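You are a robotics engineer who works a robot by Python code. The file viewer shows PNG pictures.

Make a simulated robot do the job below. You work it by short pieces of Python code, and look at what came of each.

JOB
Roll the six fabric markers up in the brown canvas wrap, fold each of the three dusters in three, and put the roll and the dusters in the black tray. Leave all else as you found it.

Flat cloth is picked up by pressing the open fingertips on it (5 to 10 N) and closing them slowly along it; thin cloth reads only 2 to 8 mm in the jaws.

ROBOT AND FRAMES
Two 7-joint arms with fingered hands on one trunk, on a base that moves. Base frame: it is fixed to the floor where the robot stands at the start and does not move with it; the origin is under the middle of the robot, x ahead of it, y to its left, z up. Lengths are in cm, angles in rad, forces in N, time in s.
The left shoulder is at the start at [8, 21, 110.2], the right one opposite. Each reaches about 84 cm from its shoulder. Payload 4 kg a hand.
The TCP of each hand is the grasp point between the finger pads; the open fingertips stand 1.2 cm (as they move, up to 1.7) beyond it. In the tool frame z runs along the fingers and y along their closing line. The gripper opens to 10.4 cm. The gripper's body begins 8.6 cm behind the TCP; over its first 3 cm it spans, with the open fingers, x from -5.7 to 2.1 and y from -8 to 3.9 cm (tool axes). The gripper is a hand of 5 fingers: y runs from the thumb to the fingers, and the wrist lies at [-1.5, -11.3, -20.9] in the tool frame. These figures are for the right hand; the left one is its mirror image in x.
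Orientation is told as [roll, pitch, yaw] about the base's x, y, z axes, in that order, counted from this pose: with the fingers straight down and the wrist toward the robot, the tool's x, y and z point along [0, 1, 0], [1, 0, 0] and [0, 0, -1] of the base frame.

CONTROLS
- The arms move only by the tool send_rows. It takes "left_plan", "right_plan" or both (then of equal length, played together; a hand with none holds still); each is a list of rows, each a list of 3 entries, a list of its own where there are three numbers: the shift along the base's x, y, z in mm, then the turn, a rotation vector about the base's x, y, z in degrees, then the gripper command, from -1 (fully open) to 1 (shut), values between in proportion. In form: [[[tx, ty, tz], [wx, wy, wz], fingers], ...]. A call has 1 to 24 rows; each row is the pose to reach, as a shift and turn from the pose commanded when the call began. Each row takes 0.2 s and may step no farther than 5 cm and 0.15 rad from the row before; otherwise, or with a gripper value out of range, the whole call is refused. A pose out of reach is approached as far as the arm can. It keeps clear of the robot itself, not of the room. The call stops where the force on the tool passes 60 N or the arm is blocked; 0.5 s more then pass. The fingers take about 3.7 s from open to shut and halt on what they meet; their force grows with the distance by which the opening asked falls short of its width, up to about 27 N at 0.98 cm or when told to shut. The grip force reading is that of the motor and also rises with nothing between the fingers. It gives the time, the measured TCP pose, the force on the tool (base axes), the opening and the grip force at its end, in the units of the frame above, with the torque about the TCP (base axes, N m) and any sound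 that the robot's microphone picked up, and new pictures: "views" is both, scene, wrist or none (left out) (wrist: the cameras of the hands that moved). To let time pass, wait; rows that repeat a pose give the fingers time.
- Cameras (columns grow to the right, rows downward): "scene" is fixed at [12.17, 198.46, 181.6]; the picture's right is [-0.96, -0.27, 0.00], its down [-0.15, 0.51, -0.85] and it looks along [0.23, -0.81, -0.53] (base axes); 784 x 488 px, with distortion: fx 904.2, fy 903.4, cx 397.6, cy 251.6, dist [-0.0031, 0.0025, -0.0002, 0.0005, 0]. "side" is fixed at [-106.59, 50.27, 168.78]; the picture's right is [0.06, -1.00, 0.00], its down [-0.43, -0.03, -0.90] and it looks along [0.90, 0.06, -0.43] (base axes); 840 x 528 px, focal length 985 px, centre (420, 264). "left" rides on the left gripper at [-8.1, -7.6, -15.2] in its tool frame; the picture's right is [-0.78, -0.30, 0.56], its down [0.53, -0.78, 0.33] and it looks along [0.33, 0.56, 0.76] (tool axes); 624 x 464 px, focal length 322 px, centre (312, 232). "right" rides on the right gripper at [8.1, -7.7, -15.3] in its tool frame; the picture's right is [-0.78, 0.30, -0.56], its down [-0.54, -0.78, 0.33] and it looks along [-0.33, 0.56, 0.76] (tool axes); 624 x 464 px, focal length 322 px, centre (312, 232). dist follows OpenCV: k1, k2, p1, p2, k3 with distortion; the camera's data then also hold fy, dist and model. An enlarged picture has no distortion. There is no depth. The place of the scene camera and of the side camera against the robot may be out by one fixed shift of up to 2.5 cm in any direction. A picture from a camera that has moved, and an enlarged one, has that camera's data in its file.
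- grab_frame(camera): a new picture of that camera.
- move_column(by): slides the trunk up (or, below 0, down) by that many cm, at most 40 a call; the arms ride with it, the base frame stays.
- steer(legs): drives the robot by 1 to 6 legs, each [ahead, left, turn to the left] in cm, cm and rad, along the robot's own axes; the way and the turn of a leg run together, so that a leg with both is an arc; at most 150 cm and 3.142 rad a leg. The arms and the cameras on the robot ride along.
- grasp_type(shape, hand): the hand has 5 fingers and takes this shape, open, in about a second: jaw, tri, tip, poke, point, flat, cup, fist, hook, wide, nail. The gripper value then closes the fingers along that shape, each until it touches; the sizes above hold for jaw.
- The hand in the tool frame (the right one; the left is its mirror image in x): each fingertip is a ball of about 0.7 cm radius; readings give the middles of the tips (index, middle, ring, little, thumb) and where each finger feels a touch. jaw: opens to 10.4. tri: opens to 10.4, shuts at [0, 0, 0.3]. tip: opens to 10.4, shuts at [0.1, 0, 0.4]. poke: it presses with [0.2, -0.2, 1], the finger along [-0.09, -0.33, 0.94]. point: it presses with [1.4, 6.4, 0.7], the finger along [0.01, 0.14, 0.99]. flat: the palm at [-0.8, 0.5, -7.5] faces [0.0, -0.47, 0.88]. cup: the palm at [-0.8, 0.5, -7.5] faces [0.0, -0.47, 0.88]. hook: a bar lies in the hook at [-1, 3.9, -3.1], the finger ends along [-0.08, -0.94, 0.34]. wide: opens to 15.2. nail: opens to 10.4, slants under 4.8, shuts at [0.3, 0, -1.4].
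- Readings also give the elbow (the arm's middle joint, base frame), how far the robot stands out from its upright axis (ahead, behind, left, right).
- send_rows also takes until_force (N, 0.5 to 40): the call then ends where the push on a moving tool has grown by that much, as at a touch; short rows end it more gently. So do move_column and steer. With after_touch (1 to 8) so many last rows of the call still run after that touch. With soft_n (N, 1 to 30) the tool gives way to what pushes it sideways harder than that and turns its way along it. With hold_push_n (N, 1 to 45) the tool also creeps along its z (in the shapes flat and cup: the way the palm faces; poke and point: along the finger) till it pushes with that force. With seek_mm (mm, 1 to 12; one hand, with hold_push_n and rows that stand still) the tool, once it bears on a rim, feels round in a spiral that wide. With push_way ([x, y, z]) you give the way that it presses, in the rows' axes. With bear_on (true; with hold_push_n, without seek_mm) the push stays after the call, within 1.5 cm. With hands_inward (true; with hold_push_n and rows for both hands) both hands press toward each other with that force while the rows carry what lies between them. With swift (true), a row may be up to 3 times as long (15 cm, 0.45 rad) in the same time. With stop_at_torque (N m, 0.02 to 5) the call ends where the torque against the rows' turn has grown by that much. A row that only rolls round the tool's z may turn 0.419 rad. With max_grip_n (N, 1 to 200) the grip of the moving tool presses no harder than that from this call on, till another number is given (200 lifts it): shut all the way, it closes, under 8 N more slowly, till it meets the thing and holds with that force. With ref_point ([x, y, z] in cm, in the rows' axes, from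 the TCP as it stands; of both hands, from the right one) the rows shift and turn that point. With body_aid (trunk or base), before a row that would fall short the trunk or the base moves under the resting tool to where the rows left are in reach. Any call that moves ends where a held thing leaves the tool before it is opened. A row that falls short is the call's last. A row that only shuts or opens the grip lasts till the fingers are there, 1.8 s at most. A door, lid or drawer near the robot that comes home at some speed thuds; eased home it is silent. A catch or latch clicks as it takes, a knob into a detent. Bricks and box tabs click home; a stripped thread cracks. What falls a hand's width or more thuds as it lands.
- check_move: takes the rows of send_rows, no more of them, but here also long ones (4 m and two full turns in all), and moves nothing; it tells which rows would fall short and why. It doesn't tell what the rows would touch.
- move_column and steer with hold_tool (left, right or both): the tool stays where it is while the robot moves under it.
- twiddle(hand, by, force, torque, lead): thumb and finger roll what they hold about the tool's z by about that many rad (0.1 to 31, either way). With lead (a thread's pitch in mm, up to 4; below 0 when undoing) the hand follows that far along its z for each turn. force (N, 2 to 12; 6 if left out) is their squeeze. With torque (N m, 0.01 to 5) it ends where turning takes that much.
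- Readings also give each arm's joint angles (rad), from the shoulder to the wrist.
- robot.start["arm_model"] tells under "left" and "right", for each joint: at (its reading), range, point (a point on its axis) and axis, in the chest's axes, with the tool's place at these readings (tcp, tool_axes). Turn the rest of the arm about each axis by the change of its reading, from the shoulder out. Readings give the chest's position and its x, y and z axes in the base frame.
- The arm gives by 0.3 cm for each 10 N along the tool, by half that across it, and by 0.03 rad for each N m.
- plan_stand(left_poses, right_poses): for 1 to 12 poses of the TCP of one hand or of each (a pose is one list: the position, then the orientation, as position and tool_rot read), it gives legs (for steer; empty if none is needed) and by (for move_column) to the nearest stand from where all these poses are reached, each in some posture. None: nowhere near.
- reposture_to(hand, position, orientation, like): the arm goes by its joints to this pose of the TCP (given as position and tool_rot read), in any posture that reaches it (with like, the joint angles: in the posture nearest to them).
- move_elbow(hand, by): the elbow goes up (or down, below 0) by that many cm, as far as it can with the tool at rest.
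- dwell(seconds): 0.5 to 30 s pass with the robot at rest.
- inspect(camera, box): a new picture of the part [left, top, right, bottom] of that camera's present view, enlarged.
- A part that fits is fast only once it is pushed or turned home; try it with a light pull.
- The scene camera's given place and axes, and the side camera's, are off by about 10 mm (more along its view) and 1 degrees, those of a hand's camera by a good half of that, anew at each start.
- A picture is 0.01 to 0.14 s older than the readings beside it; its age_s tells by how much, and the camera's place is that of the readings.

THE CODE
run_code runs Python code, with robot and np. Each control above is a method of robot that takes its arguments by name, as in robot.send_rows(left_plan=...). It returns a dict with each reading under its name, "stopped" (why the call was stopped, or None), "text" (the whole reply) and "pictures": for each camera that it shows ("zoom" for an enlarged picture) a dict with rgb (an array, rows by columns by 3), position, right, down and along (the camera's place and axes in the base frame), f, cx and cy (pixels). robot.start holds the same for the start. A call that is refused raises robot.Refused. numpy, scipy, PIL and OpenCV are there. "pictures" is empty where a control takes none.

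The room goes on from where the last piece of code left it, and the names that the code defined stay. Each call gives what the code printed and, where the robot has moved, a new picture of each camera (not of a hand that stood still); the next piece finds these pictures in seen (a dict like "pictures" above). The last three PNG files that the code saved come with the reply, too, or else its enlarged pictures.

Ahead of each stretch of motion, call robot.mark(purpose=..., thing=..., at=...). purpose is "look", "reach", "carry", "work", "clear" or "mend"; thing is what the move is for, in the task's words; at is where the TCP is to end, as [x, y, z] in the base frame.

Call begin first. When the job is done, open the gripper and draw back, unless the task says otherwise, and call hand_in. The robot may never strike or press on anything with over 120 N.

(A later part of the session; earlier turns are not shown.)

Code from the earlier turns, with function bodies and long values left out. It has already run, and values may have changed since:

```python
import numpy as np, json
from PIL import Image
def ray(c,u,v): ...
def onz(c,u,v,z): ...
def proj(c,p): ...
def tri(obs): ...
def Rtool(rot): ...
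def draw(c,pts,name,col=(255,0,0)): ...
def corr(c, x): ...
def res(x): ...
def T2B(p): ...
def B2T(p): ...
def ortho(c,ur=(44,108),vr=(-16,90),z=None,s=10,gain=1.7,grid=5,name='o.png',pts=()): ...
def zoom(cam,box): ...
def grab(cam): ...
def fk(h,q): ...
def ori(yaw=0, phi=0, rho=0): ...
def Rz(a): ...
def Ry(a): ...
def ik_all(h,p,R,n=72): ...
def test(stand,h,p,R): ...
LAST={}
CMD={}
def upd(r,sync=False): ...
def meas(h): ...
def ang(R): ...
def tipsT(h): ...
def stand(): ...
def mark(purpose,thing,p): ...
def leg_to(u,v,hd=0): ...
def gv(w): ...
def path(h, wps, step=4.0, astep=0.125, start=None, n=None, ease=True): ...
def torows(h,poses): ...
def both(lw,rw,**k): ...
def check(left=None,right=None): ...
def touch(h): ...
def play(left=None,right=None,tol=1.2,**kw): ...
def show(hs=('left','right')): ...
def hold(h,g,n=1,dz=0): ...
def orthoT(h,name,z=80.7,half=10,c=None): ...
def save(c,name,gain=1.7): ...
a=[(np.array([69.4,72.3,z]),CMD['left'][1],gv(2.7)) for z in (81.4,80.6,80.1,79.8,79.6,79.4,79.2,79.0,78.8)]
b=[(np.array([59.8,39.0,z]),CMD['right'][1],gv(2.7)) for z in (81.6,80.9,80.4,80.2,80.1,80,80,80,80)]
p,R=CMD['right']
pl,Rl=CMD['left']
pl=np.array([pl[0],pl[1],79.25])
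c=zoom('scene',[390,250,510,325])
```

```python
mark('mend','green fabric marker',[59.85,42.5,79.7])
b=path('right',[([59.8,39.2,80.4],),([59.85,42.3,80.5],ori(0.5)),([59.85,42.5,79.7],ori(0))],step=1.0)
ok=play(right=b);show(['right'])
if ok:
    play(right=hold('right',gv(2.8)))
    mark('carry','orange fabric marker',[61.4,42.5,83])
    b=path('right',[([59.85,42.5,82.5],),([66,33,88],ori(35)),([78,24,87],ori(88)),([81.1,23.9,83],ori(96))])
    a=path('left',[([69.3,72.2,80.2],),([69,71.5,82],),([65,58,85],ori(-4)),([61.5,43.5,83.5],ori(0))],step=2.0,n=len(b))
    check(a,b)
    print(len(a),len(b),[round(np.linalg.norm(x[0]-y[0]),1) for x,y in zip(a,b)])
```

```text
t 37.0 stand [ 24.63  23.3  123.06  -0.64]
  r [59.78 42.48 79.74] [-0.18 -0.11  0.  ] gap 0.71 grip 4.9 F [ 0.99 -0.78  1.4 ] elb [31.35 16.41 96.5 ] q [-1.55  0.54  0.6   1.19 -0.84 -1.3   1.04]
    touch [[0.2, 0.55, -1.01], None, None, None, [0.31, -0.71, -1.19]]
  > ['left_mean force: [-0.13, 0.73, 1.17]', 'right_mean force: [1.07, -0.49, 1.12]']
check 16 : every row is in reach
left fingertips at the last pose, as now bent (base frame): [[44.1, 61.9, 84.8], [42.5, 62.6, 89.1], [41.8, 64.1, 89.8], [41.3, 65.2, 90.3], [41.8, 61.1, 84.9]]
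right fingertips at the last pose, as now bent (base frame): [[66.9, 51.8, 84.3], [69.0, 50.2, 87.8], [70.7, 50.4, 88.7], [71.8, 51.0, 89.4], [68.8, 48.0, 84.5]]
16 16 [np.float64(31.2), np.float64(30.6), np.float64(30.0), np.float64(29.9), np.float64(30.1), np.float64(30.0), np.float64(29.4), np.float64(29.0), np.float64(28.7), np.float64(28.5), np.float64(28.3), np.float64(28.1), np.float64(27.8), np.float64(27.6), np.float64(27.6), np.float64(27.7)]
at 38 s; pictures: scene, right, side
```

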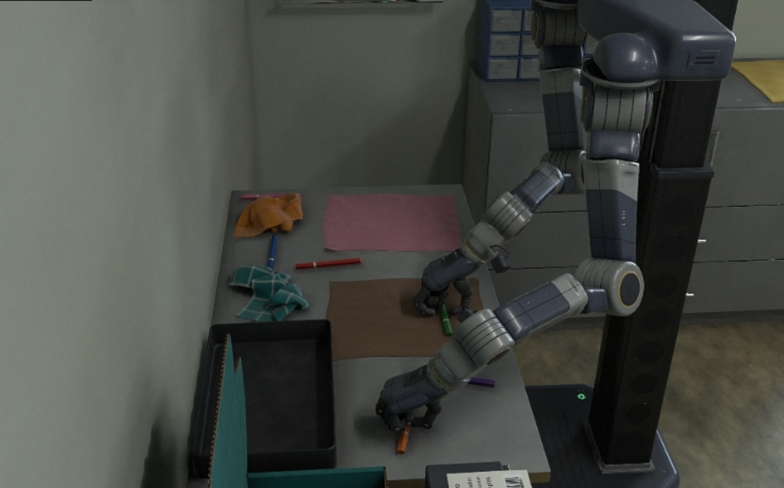

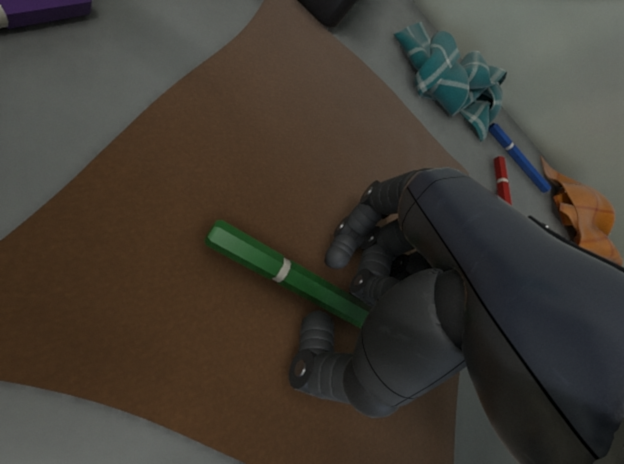

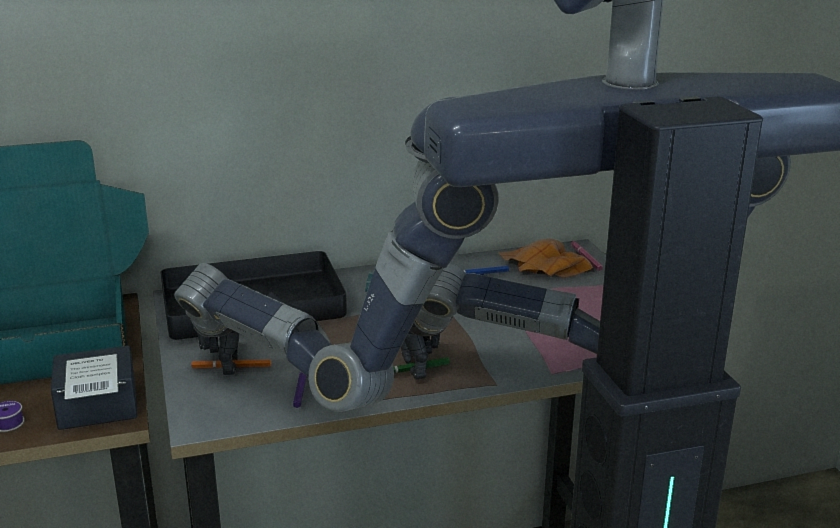

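```python
orthoT('right','c.png',z=80.85)
play(a,b);show()
orthoT('right','a.png');orthoT('left','b.png',z=meas('left')[0][2]+1.35);orthoT('left','c.png',z=80.85)
```

```text
t 42.2 stand [ 24.63  23.3  123.12  -0.64]
  l [61.45 43.47 83.46] [-0.41 -0.52  0.23] gap 0.85 grip 5.2 F [ 1.75  1.6  -1.6 ] elb [25.8 28.1 98.7] q [ 1.27 -0.58 -0.83  2.13 -0.06 -1.17 -0.64]
    touch [[-0.43, 0.49, -1.31], None, None, None, [-0.25, -0.79, -1.27]]
  r [81.05 23.82 82.99] [96.14 -0.11  0.4 ] gap 2.67 grip 0.0 F [ 0.3  -0.64  2.  ] elb [ 53.54  11.9  104.5 ] q [-0.38  0.96  0.56  0.61  0.19 -1.55 -1.65]
at 42 s; pictures: scene, right, left, side, a.png, b.png, c.png
```

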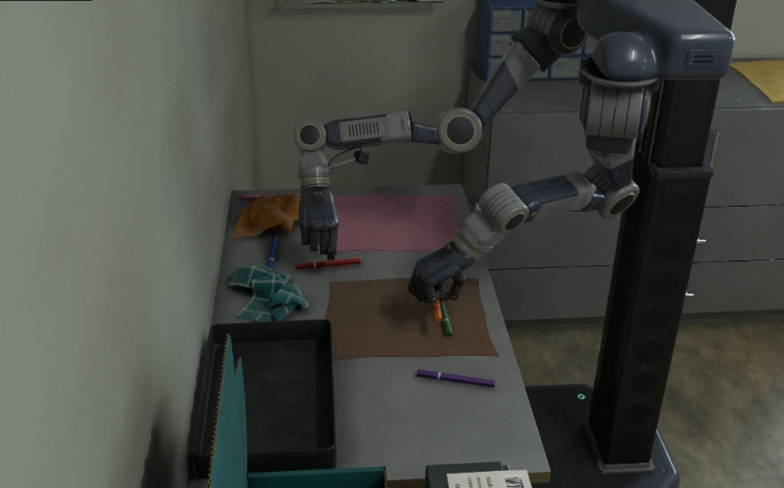

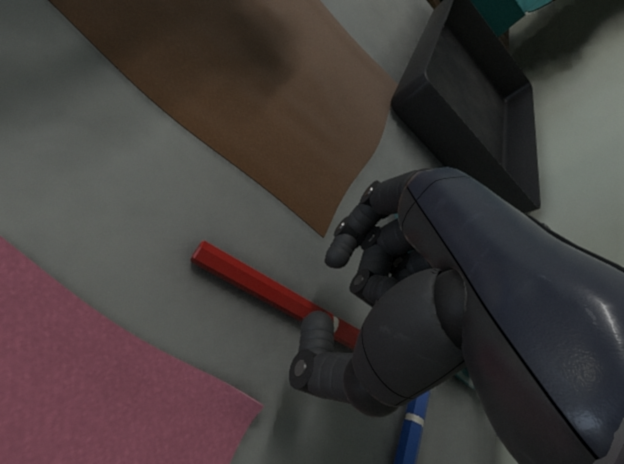

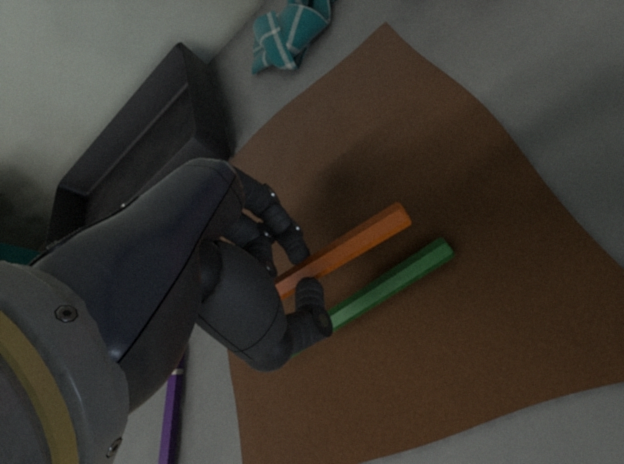

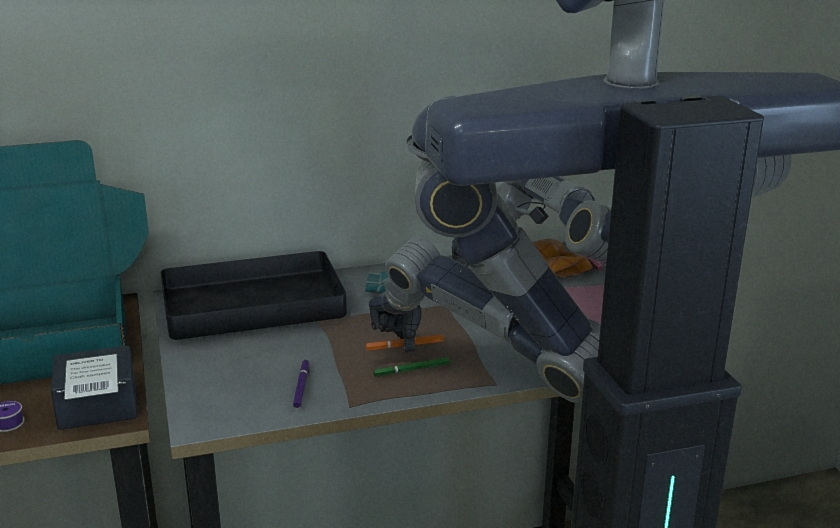

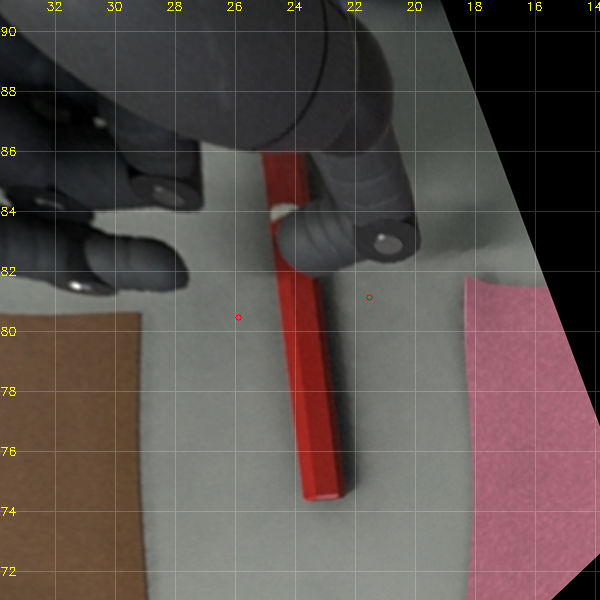

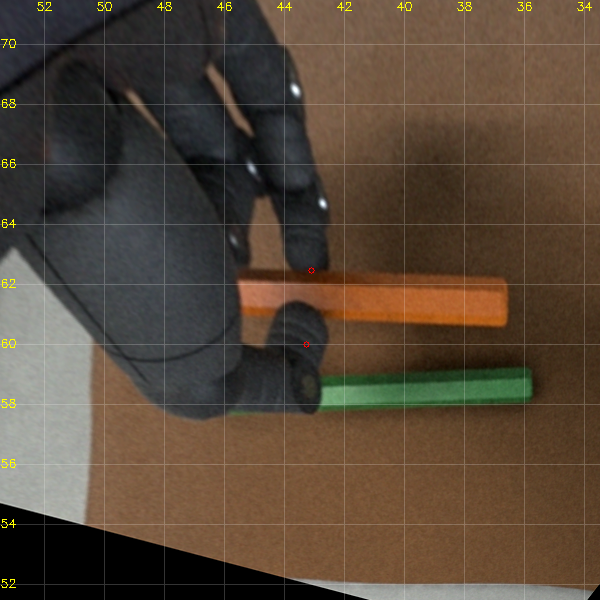

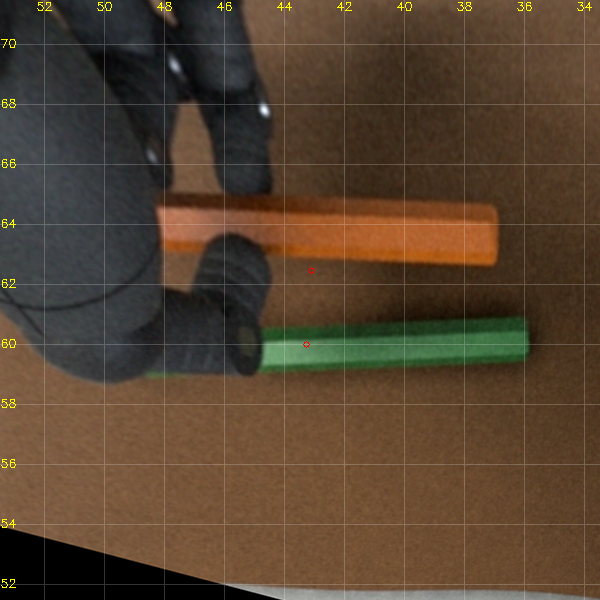

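```python
mark('carry','orange fabric marker',[61.3,42.7,80.9])
a,b=both([([61.3,42.7,81.6],ori(3.7)),([61.3,42.7,80.9],)],[([81.15,23.95,80.0],ori(96.5)),([81.15,23.95,79.25],)],step=1.0)
play(a,b);show()
mark('reach','red fabric marker',[81.15,23.95,79.25])
play(hold('left',gv(2.2),2),hold('right',1,2));show()
orthoT('left','c.png',z=80.85)
c=zoom('scene',[390,270,510,345]);save(c,'b.png',2)
```

```text
t 44.3 stand [ 24.63  23.3  123.12  -0.64]
  l [61.36 42.77 80.84] [ 3.2  -0.17  0.11] gap 0.85 grip 5.1 F [0.88 0.96 0.2 ] elb [24.91 26.83 99.9 ] q [ 1.24 -0.64 -0.78  2.06 -0.09 -1.02 -0.61]
    touch [[-0.49, 0.52, -1.32], None, None, None, [-0.29, -0.78, -1.25]]
  r [81.13 23.87 79.31] [96.42 -0.23 -0.11] gap 2.85 grip 0.1 F [-0.33 -1.79  3.9 ] elb [ 53.9   11.13 104.4 ] q [-0.35  0.96  0.56  0.48  0.19 -1.43 -1.71]
    touch [[0.62, 1.67, -0.66], None, None, None, None]
  > ['left_mean force: [0.8, 1.23, 0.68]', 'right_mean force: [1.11, -0.31, 4.08]']
t 46.2 stand [ 24.63  23.3  123.12  -0.64]
  l [61.34 42.78 80.8 ] [ 3.2  -0.17  0.11] gap 2.21 grip 0.1 F [1.16 0.86 0.8 ] elb [24.91 26.83 99.9 ] q [ 1.24 -0.64 -0.78  2.06 -0.08 -1.02 -0.61]
  r [81.17 23.86 79.35] [96.31 -0.11 -0.11] gap 0.87 grip 4.7 F [ 1.58 -0.04  4.2 ] elb [ 53.9   11.13 104.5 ] q [-0.35  0.96  0.56  0.48  0.19 -1.43 -1.71]
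    touch [[0.58, 0.75, -1.07], None, None, None, [0.29, -0.84, -1.26]]
at 46 s; pictures: scene, right, left, side, c.png, b.png
```

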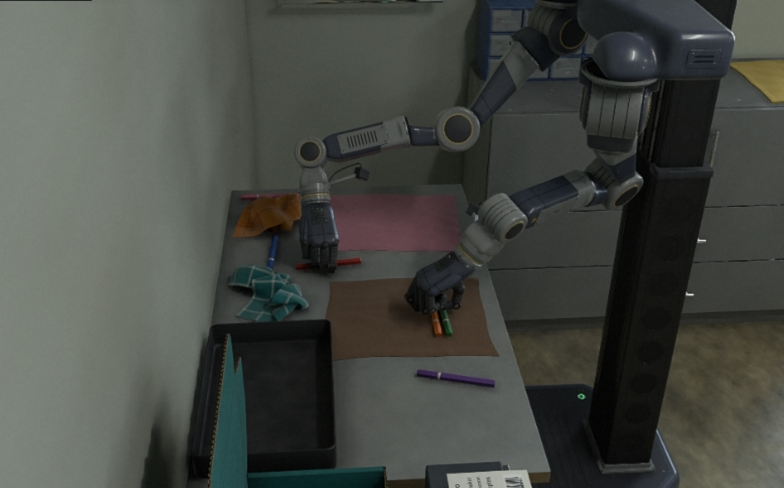

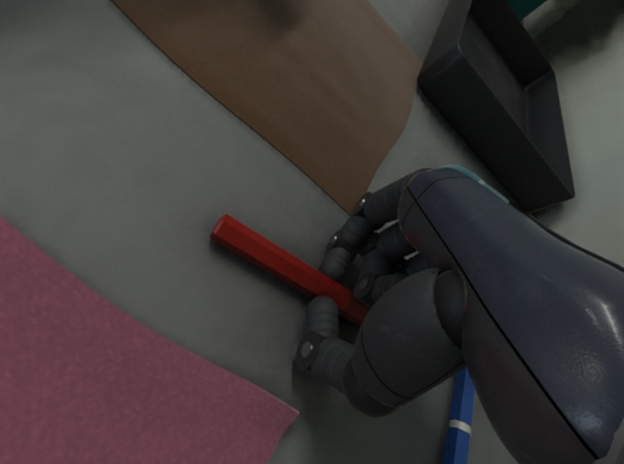

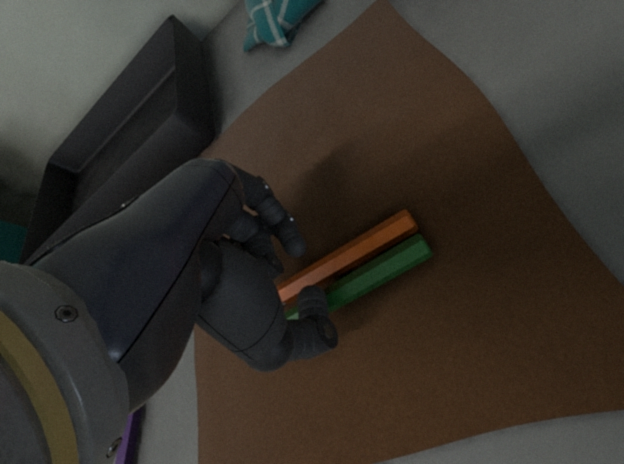

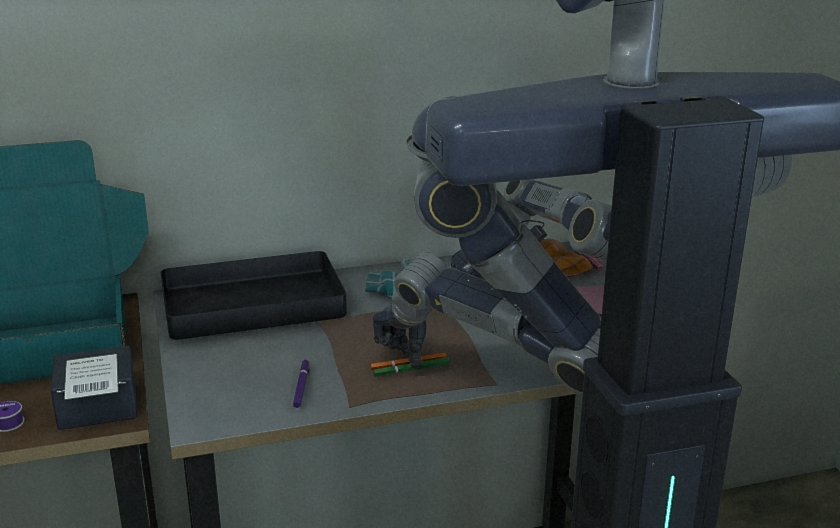

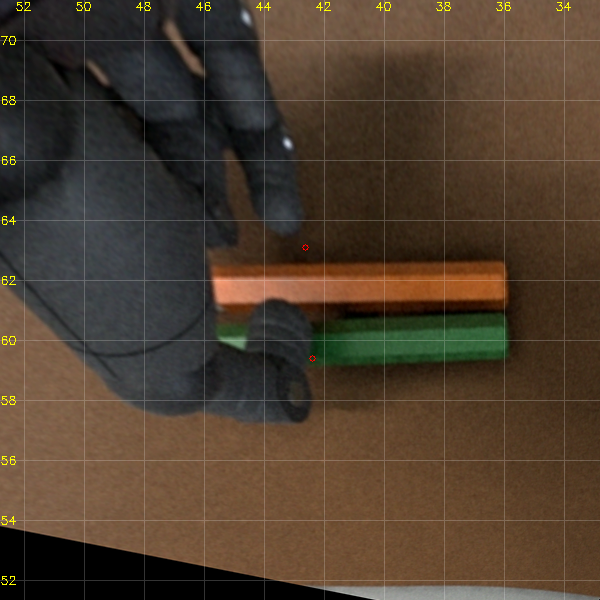

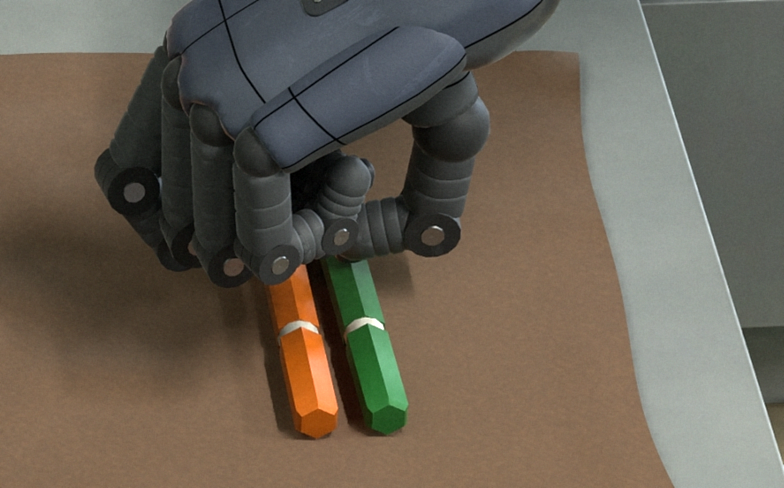

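```python
a=path('left',[([61.3,42.8,83.5],),([61,54,87],ori(-45),gv(2.7)),([60.05,61.6,85],ori(-95)),([60.05,61.6,82.5],ori(-105.8))])
b=path('right',[([81.15,23.9,80.2],),([80.8,24,82],),([76,27,85],ori(65)),([66,38,85],ori(12)),([63.4,42.3,83],ori(2))],step=2.5)
n=max(len(a),len(b));print(len(a),len(b))
a=path('left',[([61.3,42.8,83.5],),([61,54,87],ori(-45),gv(2.7)),([60.05,61.6,85],ori(-95)),([60.05,61.6,82.5],ori(-105.8))],n=n)
r=check(a,b);print([round(float(np.linalg.norm(x[0]-y[0])),1) for x,y in zip(a,b)])
```

```text
17 17
check 17 : every row is in reach
left fingertips at the last pose, as now bent (base frame): [[35.3, 76.6, 83.8], [36.4, 78.8, 87.2], [38.0, 79.2, 87.9], [39.1, 79.4, 88.6], [35.1, 80.3, 83.9]]
right fingertips at the last pose, as now bent (base frame): [[46.0, 62.1, 84.4], [45.2, 60.5, 88.4], [45.5, 58.8, 89.2], [45.8, 57.7, 89.7], [43.8, 61.1, 84.5]]
[27.5, 27.3, 27.4, 27.6, 27.9, 28.3, 28.7, 28.6, 28.2, 27.7, 27.2, 26.6, 25.7, 24.4, 22.6, 20.6, 19.6]
at 46 s; pictures: scene, side
```

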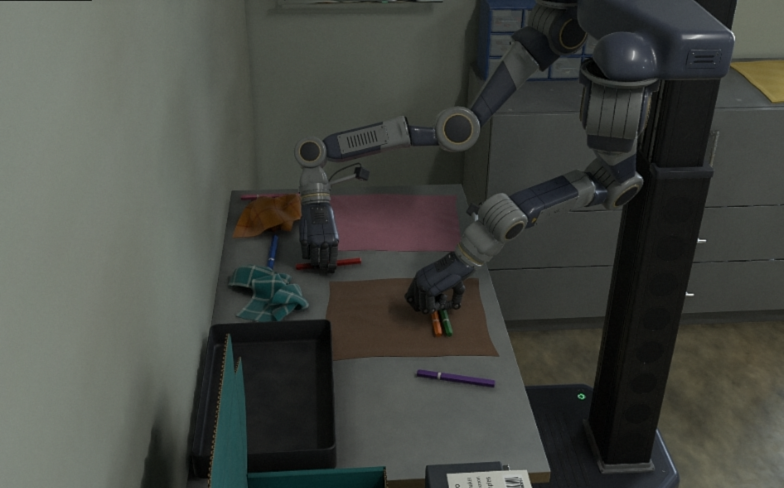

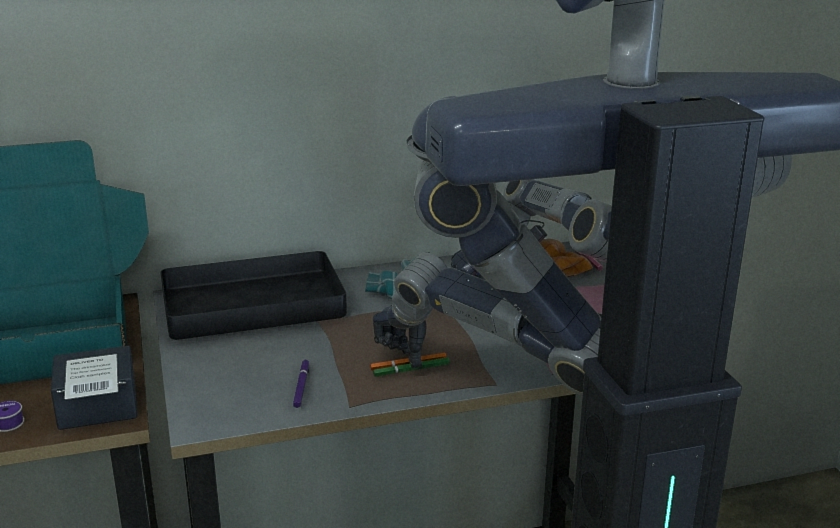

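```python
mark('carry','red fabric marker',[63.4,42.3,83])
play(a,b);show()
orthoT('left','a.png');orthoT('right','b.png',z=meas('right')[0][2]+1.35);orthoT('right','c.png',z=80.85)
```

```text
t 50.9 stand [ 24.63  23.3  123.14  -0.64]
  l [60.04 61.62 82.37] [-106.17   -0.      0.29] gap 2.67 grip 0.2 F [ 0.02  2.12 -0.5 ] elb [ 34.98  65.83 102.2 ] q [ 1.38  0.82 -1.25  1.24  1.34 -1.87 -2.02]
  r [63.37 42.27 83.01] [ 2.11  0.17 -0.17] gap 0.81 grip 4.7 F [ 1.39 -1.14  0.4 ] elb [32.07 18.39 97.7 ] q [-1.5   0.61  0.67  1.23 -0.85 -1.28  0.86]
    touch [[0.35, 0.58, -1.18], None, None, None, [0.34, -0.83, -1.2]]
at 51 s; pictures: scene, right, left, side, a.png, b.png, c.png
```

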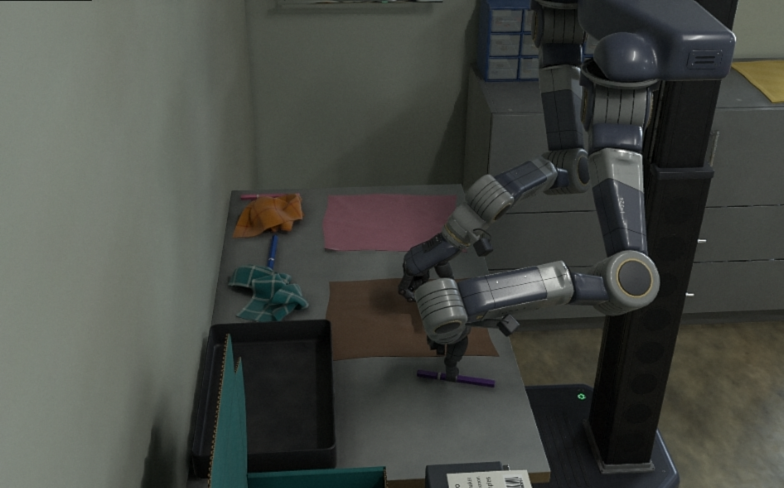

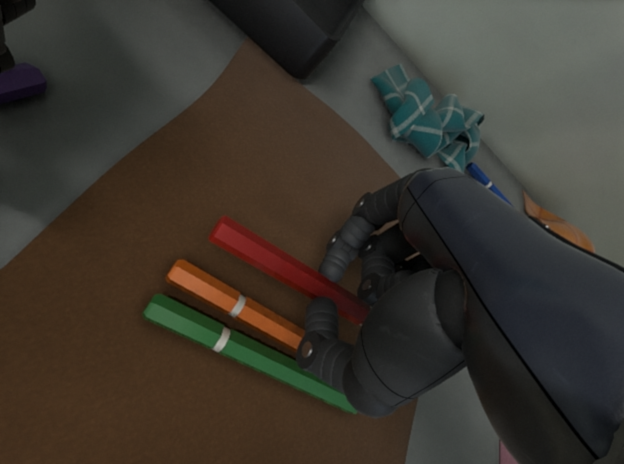

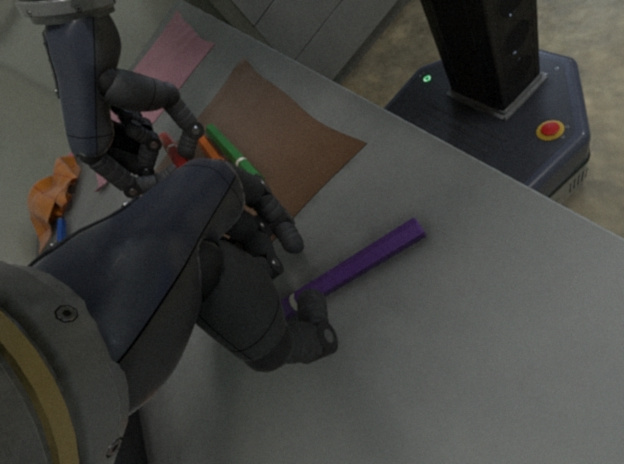

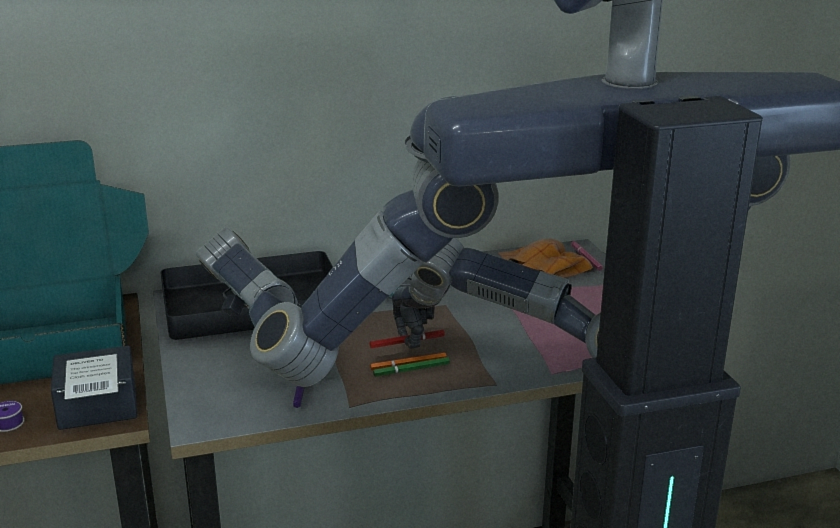

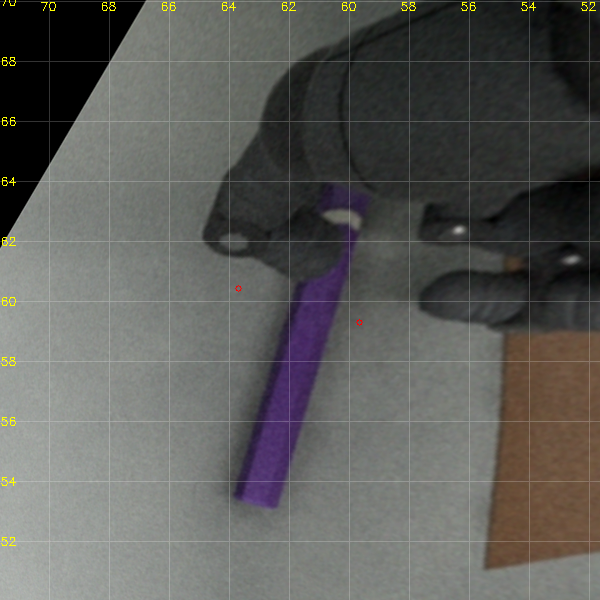

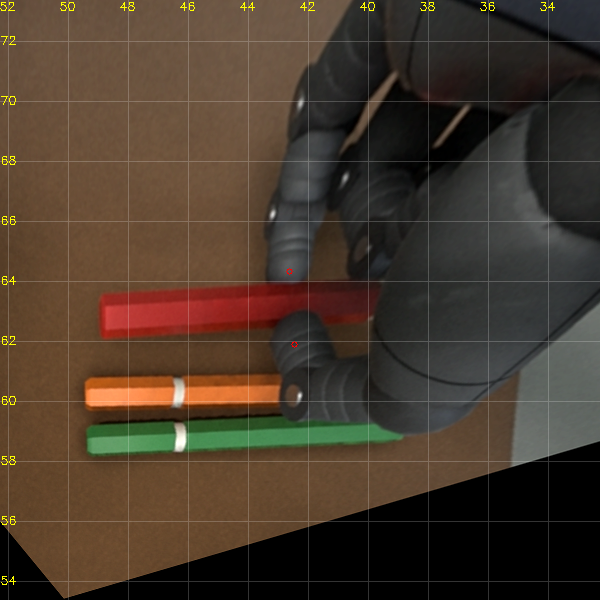

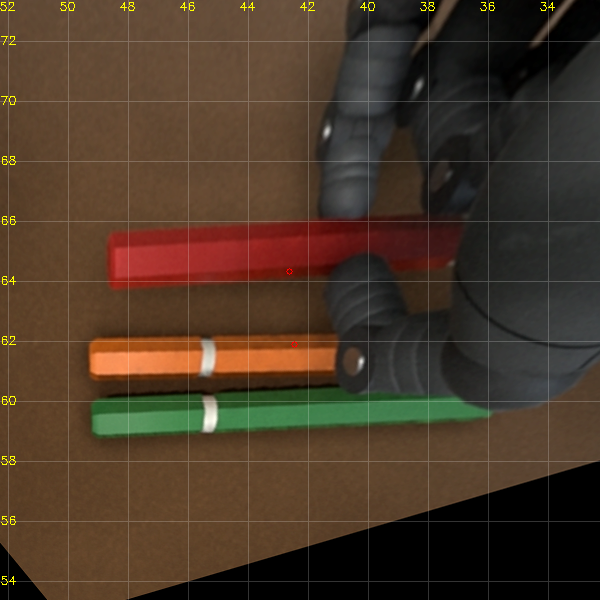

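```python
mark('carry','red fabric marker',[63.3,42.6,80.9])
a,b=both([([60.1,61.3,80.0],ori(-105.3)),([60.1,61.3,79.25],)],[([63.3,42.6,81.6],ori(-0.2)),([63.3,42.6,80.9],)],step=1.0)
play(a,b);show()
mark('reach','purple fabric marker',[60.1,61.3,79.25])
play(hold('left',1,2),hold('right',gv(2.2),2));show()
orthoT('right','c.png',z=80.85)
c=zoom('side',[500,215,640,303]);save(c,'b.png',2)
```

```text
t 52.3 stand [ 24.63  23.3  123.02  -0.64]
  l [60.13 61.33 79.26] [-105.77   -0.29    0.  ] gap 2.69 grip 0.1 F [0.49 0.46 4.7 ] elb [ 35.01  65.92 102.2 ] q [ 1.38  0.82 -1.34  1.18  1.36 -1.77 -2.05]
    touch [[-0.58, 1.57, -0.7], None, None, None, [-0.27, -2.07, -0.69]]
  r [63.28 42.55 80.9 ] [-0.06  0.11  0.  ] gap 0.9 grip 4.9 F [ 0.21 -1.78  0.7 ] elb [32.29 18.41 97.6 ] q [-1.49  0.61  0.67  1.15 -0.88 -1.24  0.95]
    touch [[0.21, 0.49, -1.32], None, None, None, [0.31, -0.74, -1.39]]
  > ['left_mean force: [0.31, -0.51, 4.47]', 'right_mean force: [0.83, -1.48, 0.67]']
t 54.2 stand [ 24.63  23.3  123.01  -0.64]
  l [60.13 61.32 79.23] [-105.77   -0.29    0.  ] gap 1.13 grip 5.2 F [ 0.23 -0.83  3.5 ] elb [ 35.01  65.92 102.2 ] q [ 1.38  0.82 -1.34  1.18  1.36 -1.77 -2.06]
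    touch [[-0.5, 0.98, -1.04], None, None, None, [-0.25, -0.78, -1.28]]
  r [63.24 42.65 80.87] [-0.06  0.11  0.  ] gap 2.19 grip 0.1 F [ 0.31 -1.49  0.6 ] elb [32.2  18.45 97.6 ] q [-1.49  0.62  0.67  1.15 -0.88 -1.24  0.95]
at 54 s; pictures: scene, right, left, side, c.png, b.png
```

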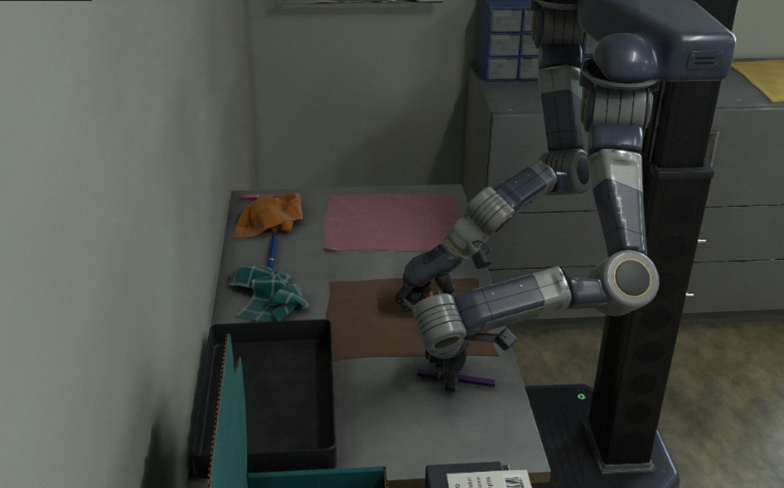

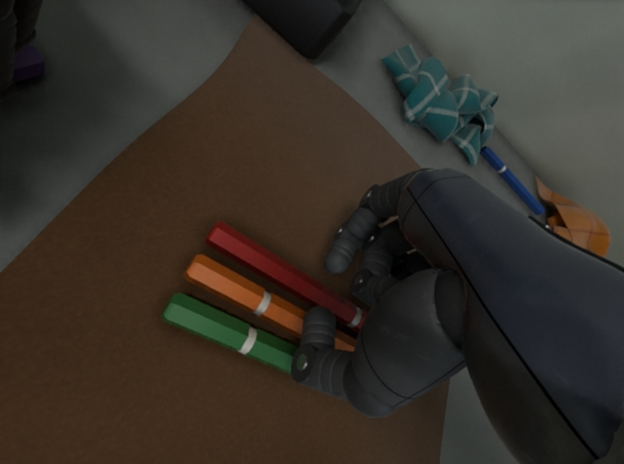

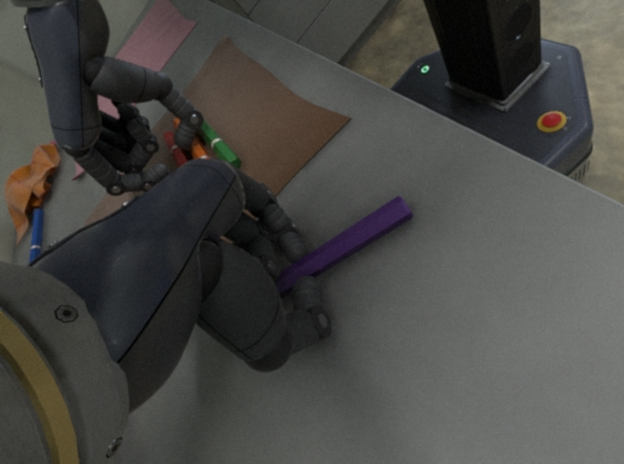

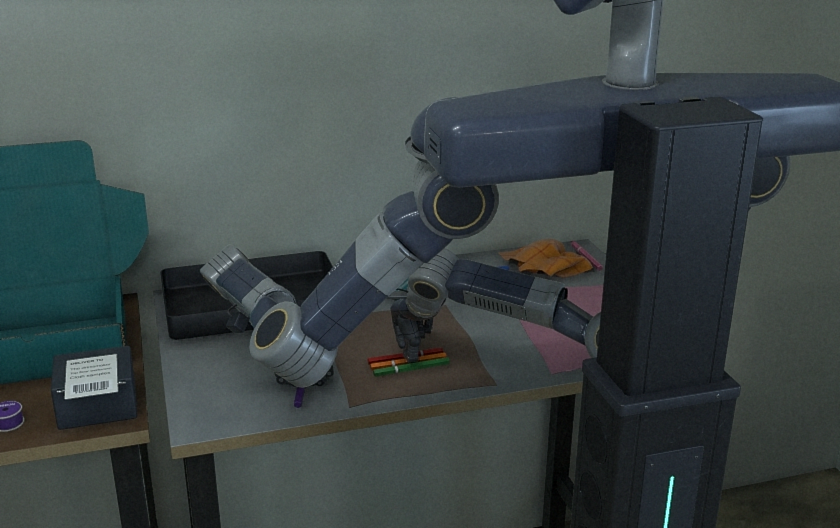

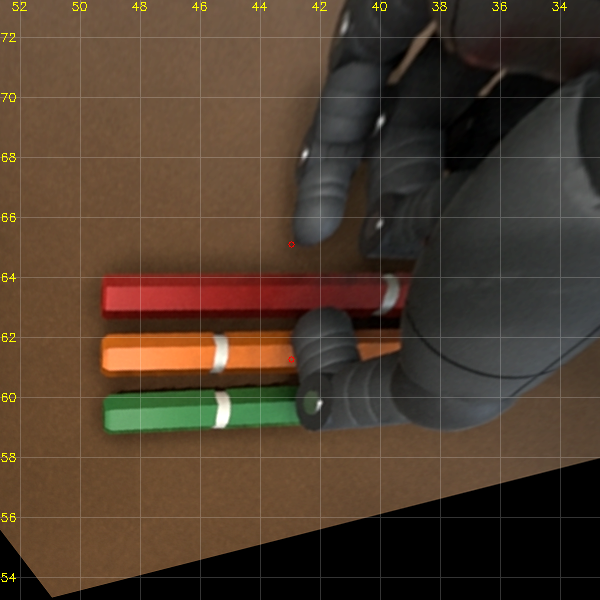

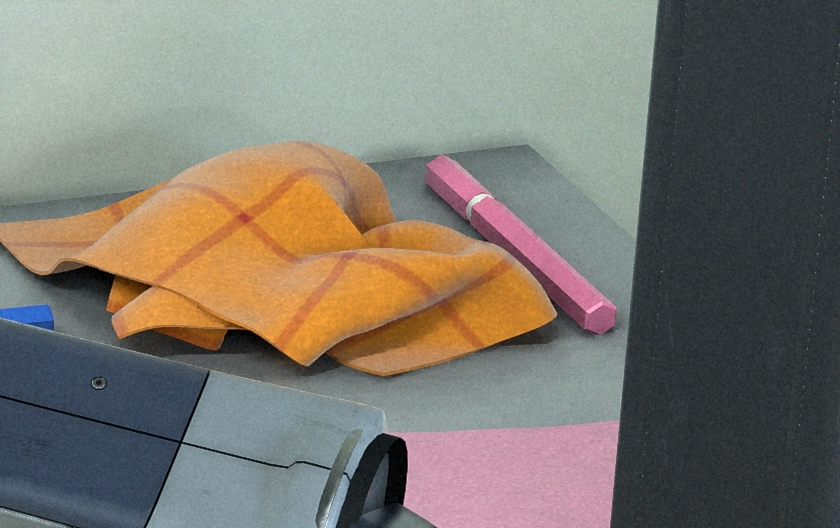

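```python
mark('carry','purple fabric marker',[60.6,42.8,83.5])
wa=[([60.1,61.3,80.2],),([60.2,61,82],),([60.6,57,85],ori(-70)),([60.7,47,85.5],ori(-14)),([60.6,42.9,83.5],ori(0))]
wb=[([63.3,42.6,83.5],),([76,28,88],ori(0),gv(2.7)),([90,20,87],ori(-2)),([92.8,19.2,82.5],ori(-3))]
a=path('left',wa,step=2.5);b=path('right',wb,n=len(a))
r=check(a,b);print([round(float(np.linalg.norm(x[0]-y[0])),1) for x,y in zip(a,b)])
if r['text'].startswith('every row'):
    play(a,b);show()
    orthoT('right','a.png',half=14);orthoT('left','b.png',z=meas('left')[0][2]+1.35);orthoT('left','c.png',z=80.85)
```

```text
check 17 : every row is in reach
left fingertips at the last pose, as now bent (base frame): [[43.5, 61.1, 84.9], [41.8, 61.6, 88.9], [40.9, 63.1, 89.6], [40.5, 64.1, 90.1], [41.2, 60.4, 84.9]]
right fingertips at the last pose, as now bent (base frame): [[82.3, 50.4, 83.9], [80.6, 48.8, 87.3], [80.7, 47.0, 88.1], [80.9, 45.9, 88.7], [78.8, 49.4, 84.0]]
[19.0, 19.4, 21.1, 22.8, 24.5, 26.2, 28.0, 29.7, 31.4, 33.0, 34.5, 36.1, 37.6, 39.1, 40.2, 40.1, 40.0]
t 58.7 stand [ 24.63  23.3  123.01  -0.64]
  l [60.65 42.96 83.39] [-0.29 -0.29  0.11] gap 0.92 grip 4.8 F [ 0.98  1.24 -0.5 ] elb [ 27.46  23.88 101.6 ] q [ 1.41 -0.73 -0.84  2.15 -0.07 -1.14 -0.82]
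    touch [[-0.29, 0.66, -1.22], None, None, None, [-0.31, -0.8, -1.26]]
  r [92.8  19.15 82.43] [-2.87 -0.11  0.23] gap 2.76 grip 0.1 F [ 0.51 -0.93  2.2 ] elb [ 51.2   15.72 104.1 ] q [-0.56  0.94  0.73  0.69 -0.7  -0.86  0.22]
at 59 s; pictures: scene, right, left, side, a.png, b.png, c.png
```

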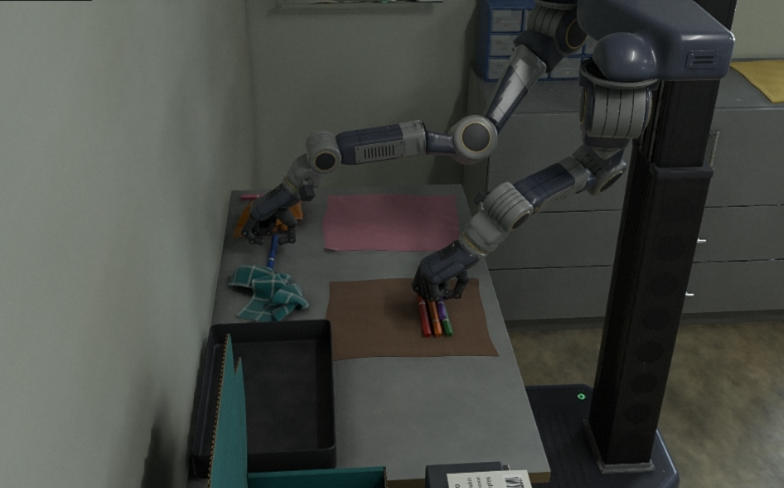

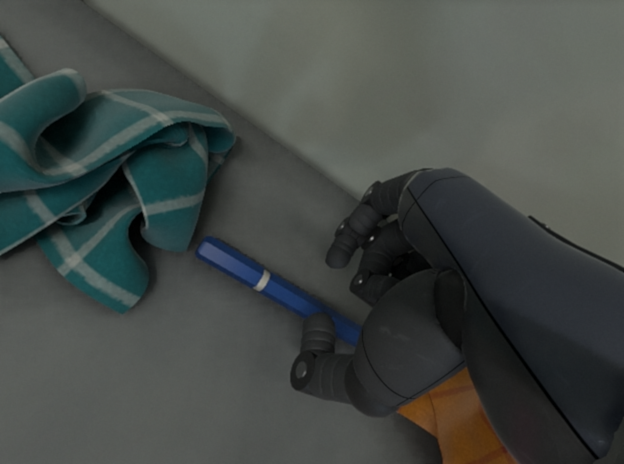

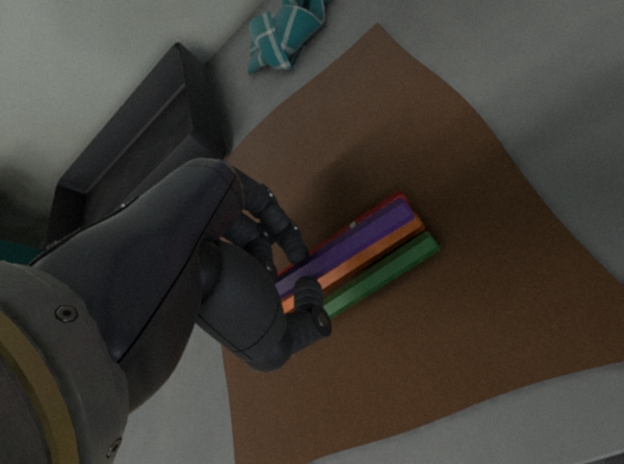

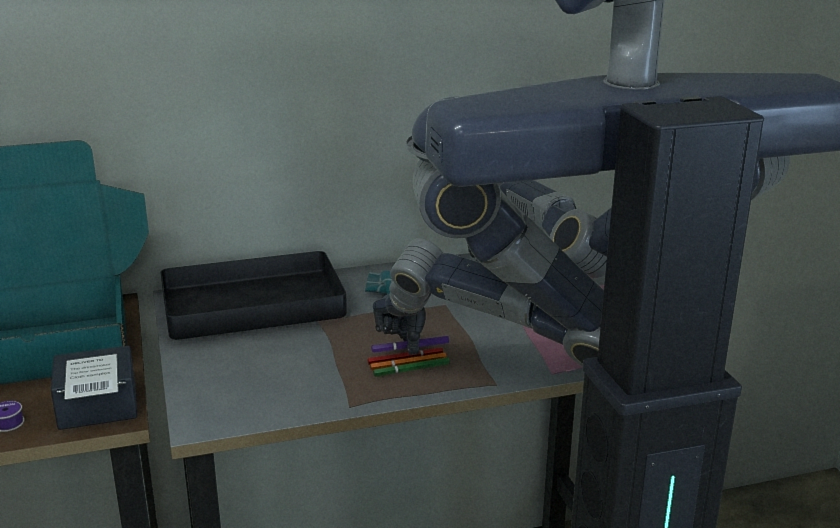

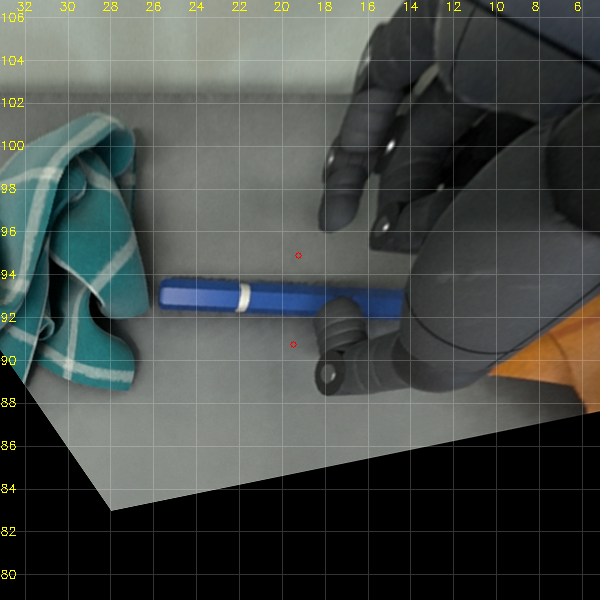

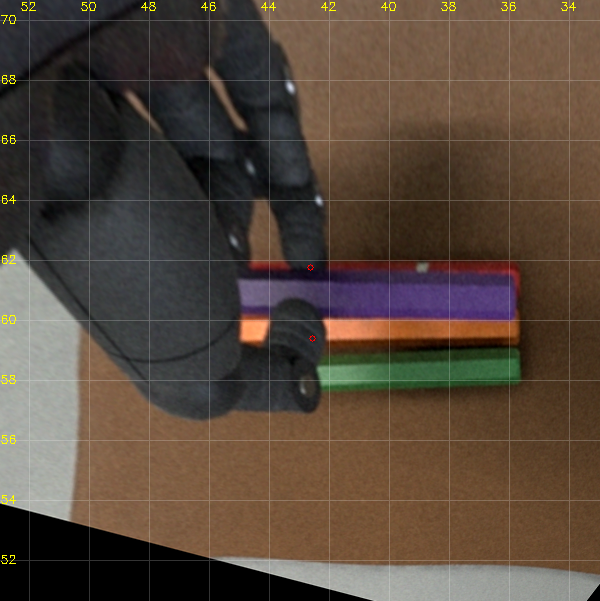

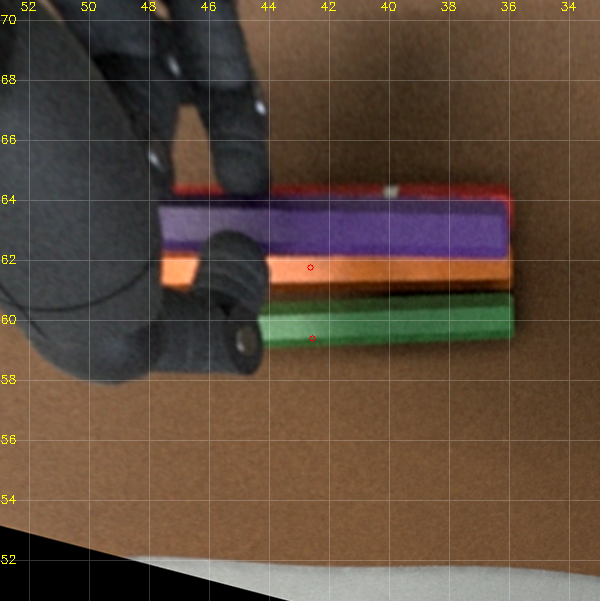

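```python
mark('carry','purple fabric marker',[60.55,42.95,80.9])
a,b=both([([60.55,42.95,81.6],ori(2.3)),([60.55,42.95,80.92],)],[([92.9,18.8,80.0],ori(-2)),([92.9,18.8,79.22],)],step=1.0)
play(a,b);show()
mark('reach','blue fabric marker',[92.9,18.8,79.22])
play(hold('left',gv(2.2),2),hold('right',1,2));show()
c=zoom('scene',[390,270,510,345]);save(c,'b.png',2)
a=path('left',[([60.55,43,84],),([60,54,89],),([59,66,92],ori(-15))])
b=path('right',[([92.9,18.8,80.2],),([92.5,19,82],),([82,24,86],ori(0)),([67,38,86],ori(1)),([62.7,42.2,83.5],ori(1))],step=3.2)
a=path('left',[([60.55,43,84],),([60,54,89],),([59,66,92],ori(-15))],step=3)
r=check(a,b)
```

```text
t 60.1 stand [ 24.63  23.3  123.09  -0.64]
  l [60.57 42.97 80.82] [ 1.83 -0.52  0.11] gap 0.92 grip 4.6 F [ 0.51  1.41 -0.1 ] elb [ 27.23  23.54 102.1 ] q [ 1.4  -0.75 -0.78  2.08 -0.04 -1.03 -0.83]
    touch [[-0.29, 0.57, -1.29], None, None, None, [-0.28, -0.81, -1.33]]
  r [92.9  18.76 79.31] [-1.9   0.29  0.17] gap 2.78 grip 0.1 F [-0.21  0.61  4.1 ] elb [ 51.46  14.67 103.7 ] q [-0.52  0.92  0.72  0.59 -0.7  -0.76  0.23]
    touch [[0.55, 1.68, -0.74], None, None, None, [0.18, -2.21, -0.67]]
  > ['left_mean force: [-0.03, 1.51, 0.0]', 'right_mean force: [0.16, -0.27, 3.84]']
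t 62.0 stand [ 24.63  23.3  123.08  -0.64]
  l [60.57 42.96 80.84] [ 1.83 -0.52  0.11] gap 2.16 grip 0.1 F [0.51 1.41 0.1 ] elb [ 27.23  23.54 102.1 ] q [ 1.4  -0.75 -0.78  2.08 -0.04 -1.03 -0.83]
  r [92.93 18.72 79.28] [-1.9   0.29  0.17] gap 1.03 grip 5.3 F [-0.04 -1.58  3.6 ] elb [ 51.46  14.67 103.8 ] q [-0.52  0.92  0.72  0.58 -0.7  -0.76  0.24]
    touch [[0.51, 0.9, -1.24], None, None, None, [0.35, -0.77, -1.29]]
check 15 : every row is in reach
left fingertips at the last pose, as now bent (base frame): [[34.9, 82.1, 93.2], [32.6, 82.9, 96.7], [32.2, 84.6, 97.5], [32.0, 85.7, 98.1], [31.2, 81.8, 93.4]]
right fingertips at the last pose, as now bent (base frame): [[45.4, 61.8, 84.9], [44.6, 60.2, 89.0], [44.8, 58.4, 89.7], [45.1, 57.4, 90.3], [43.1, 60.8, 85.0]]
at 62 s; pictures: scene, right, left, side, b.png
```

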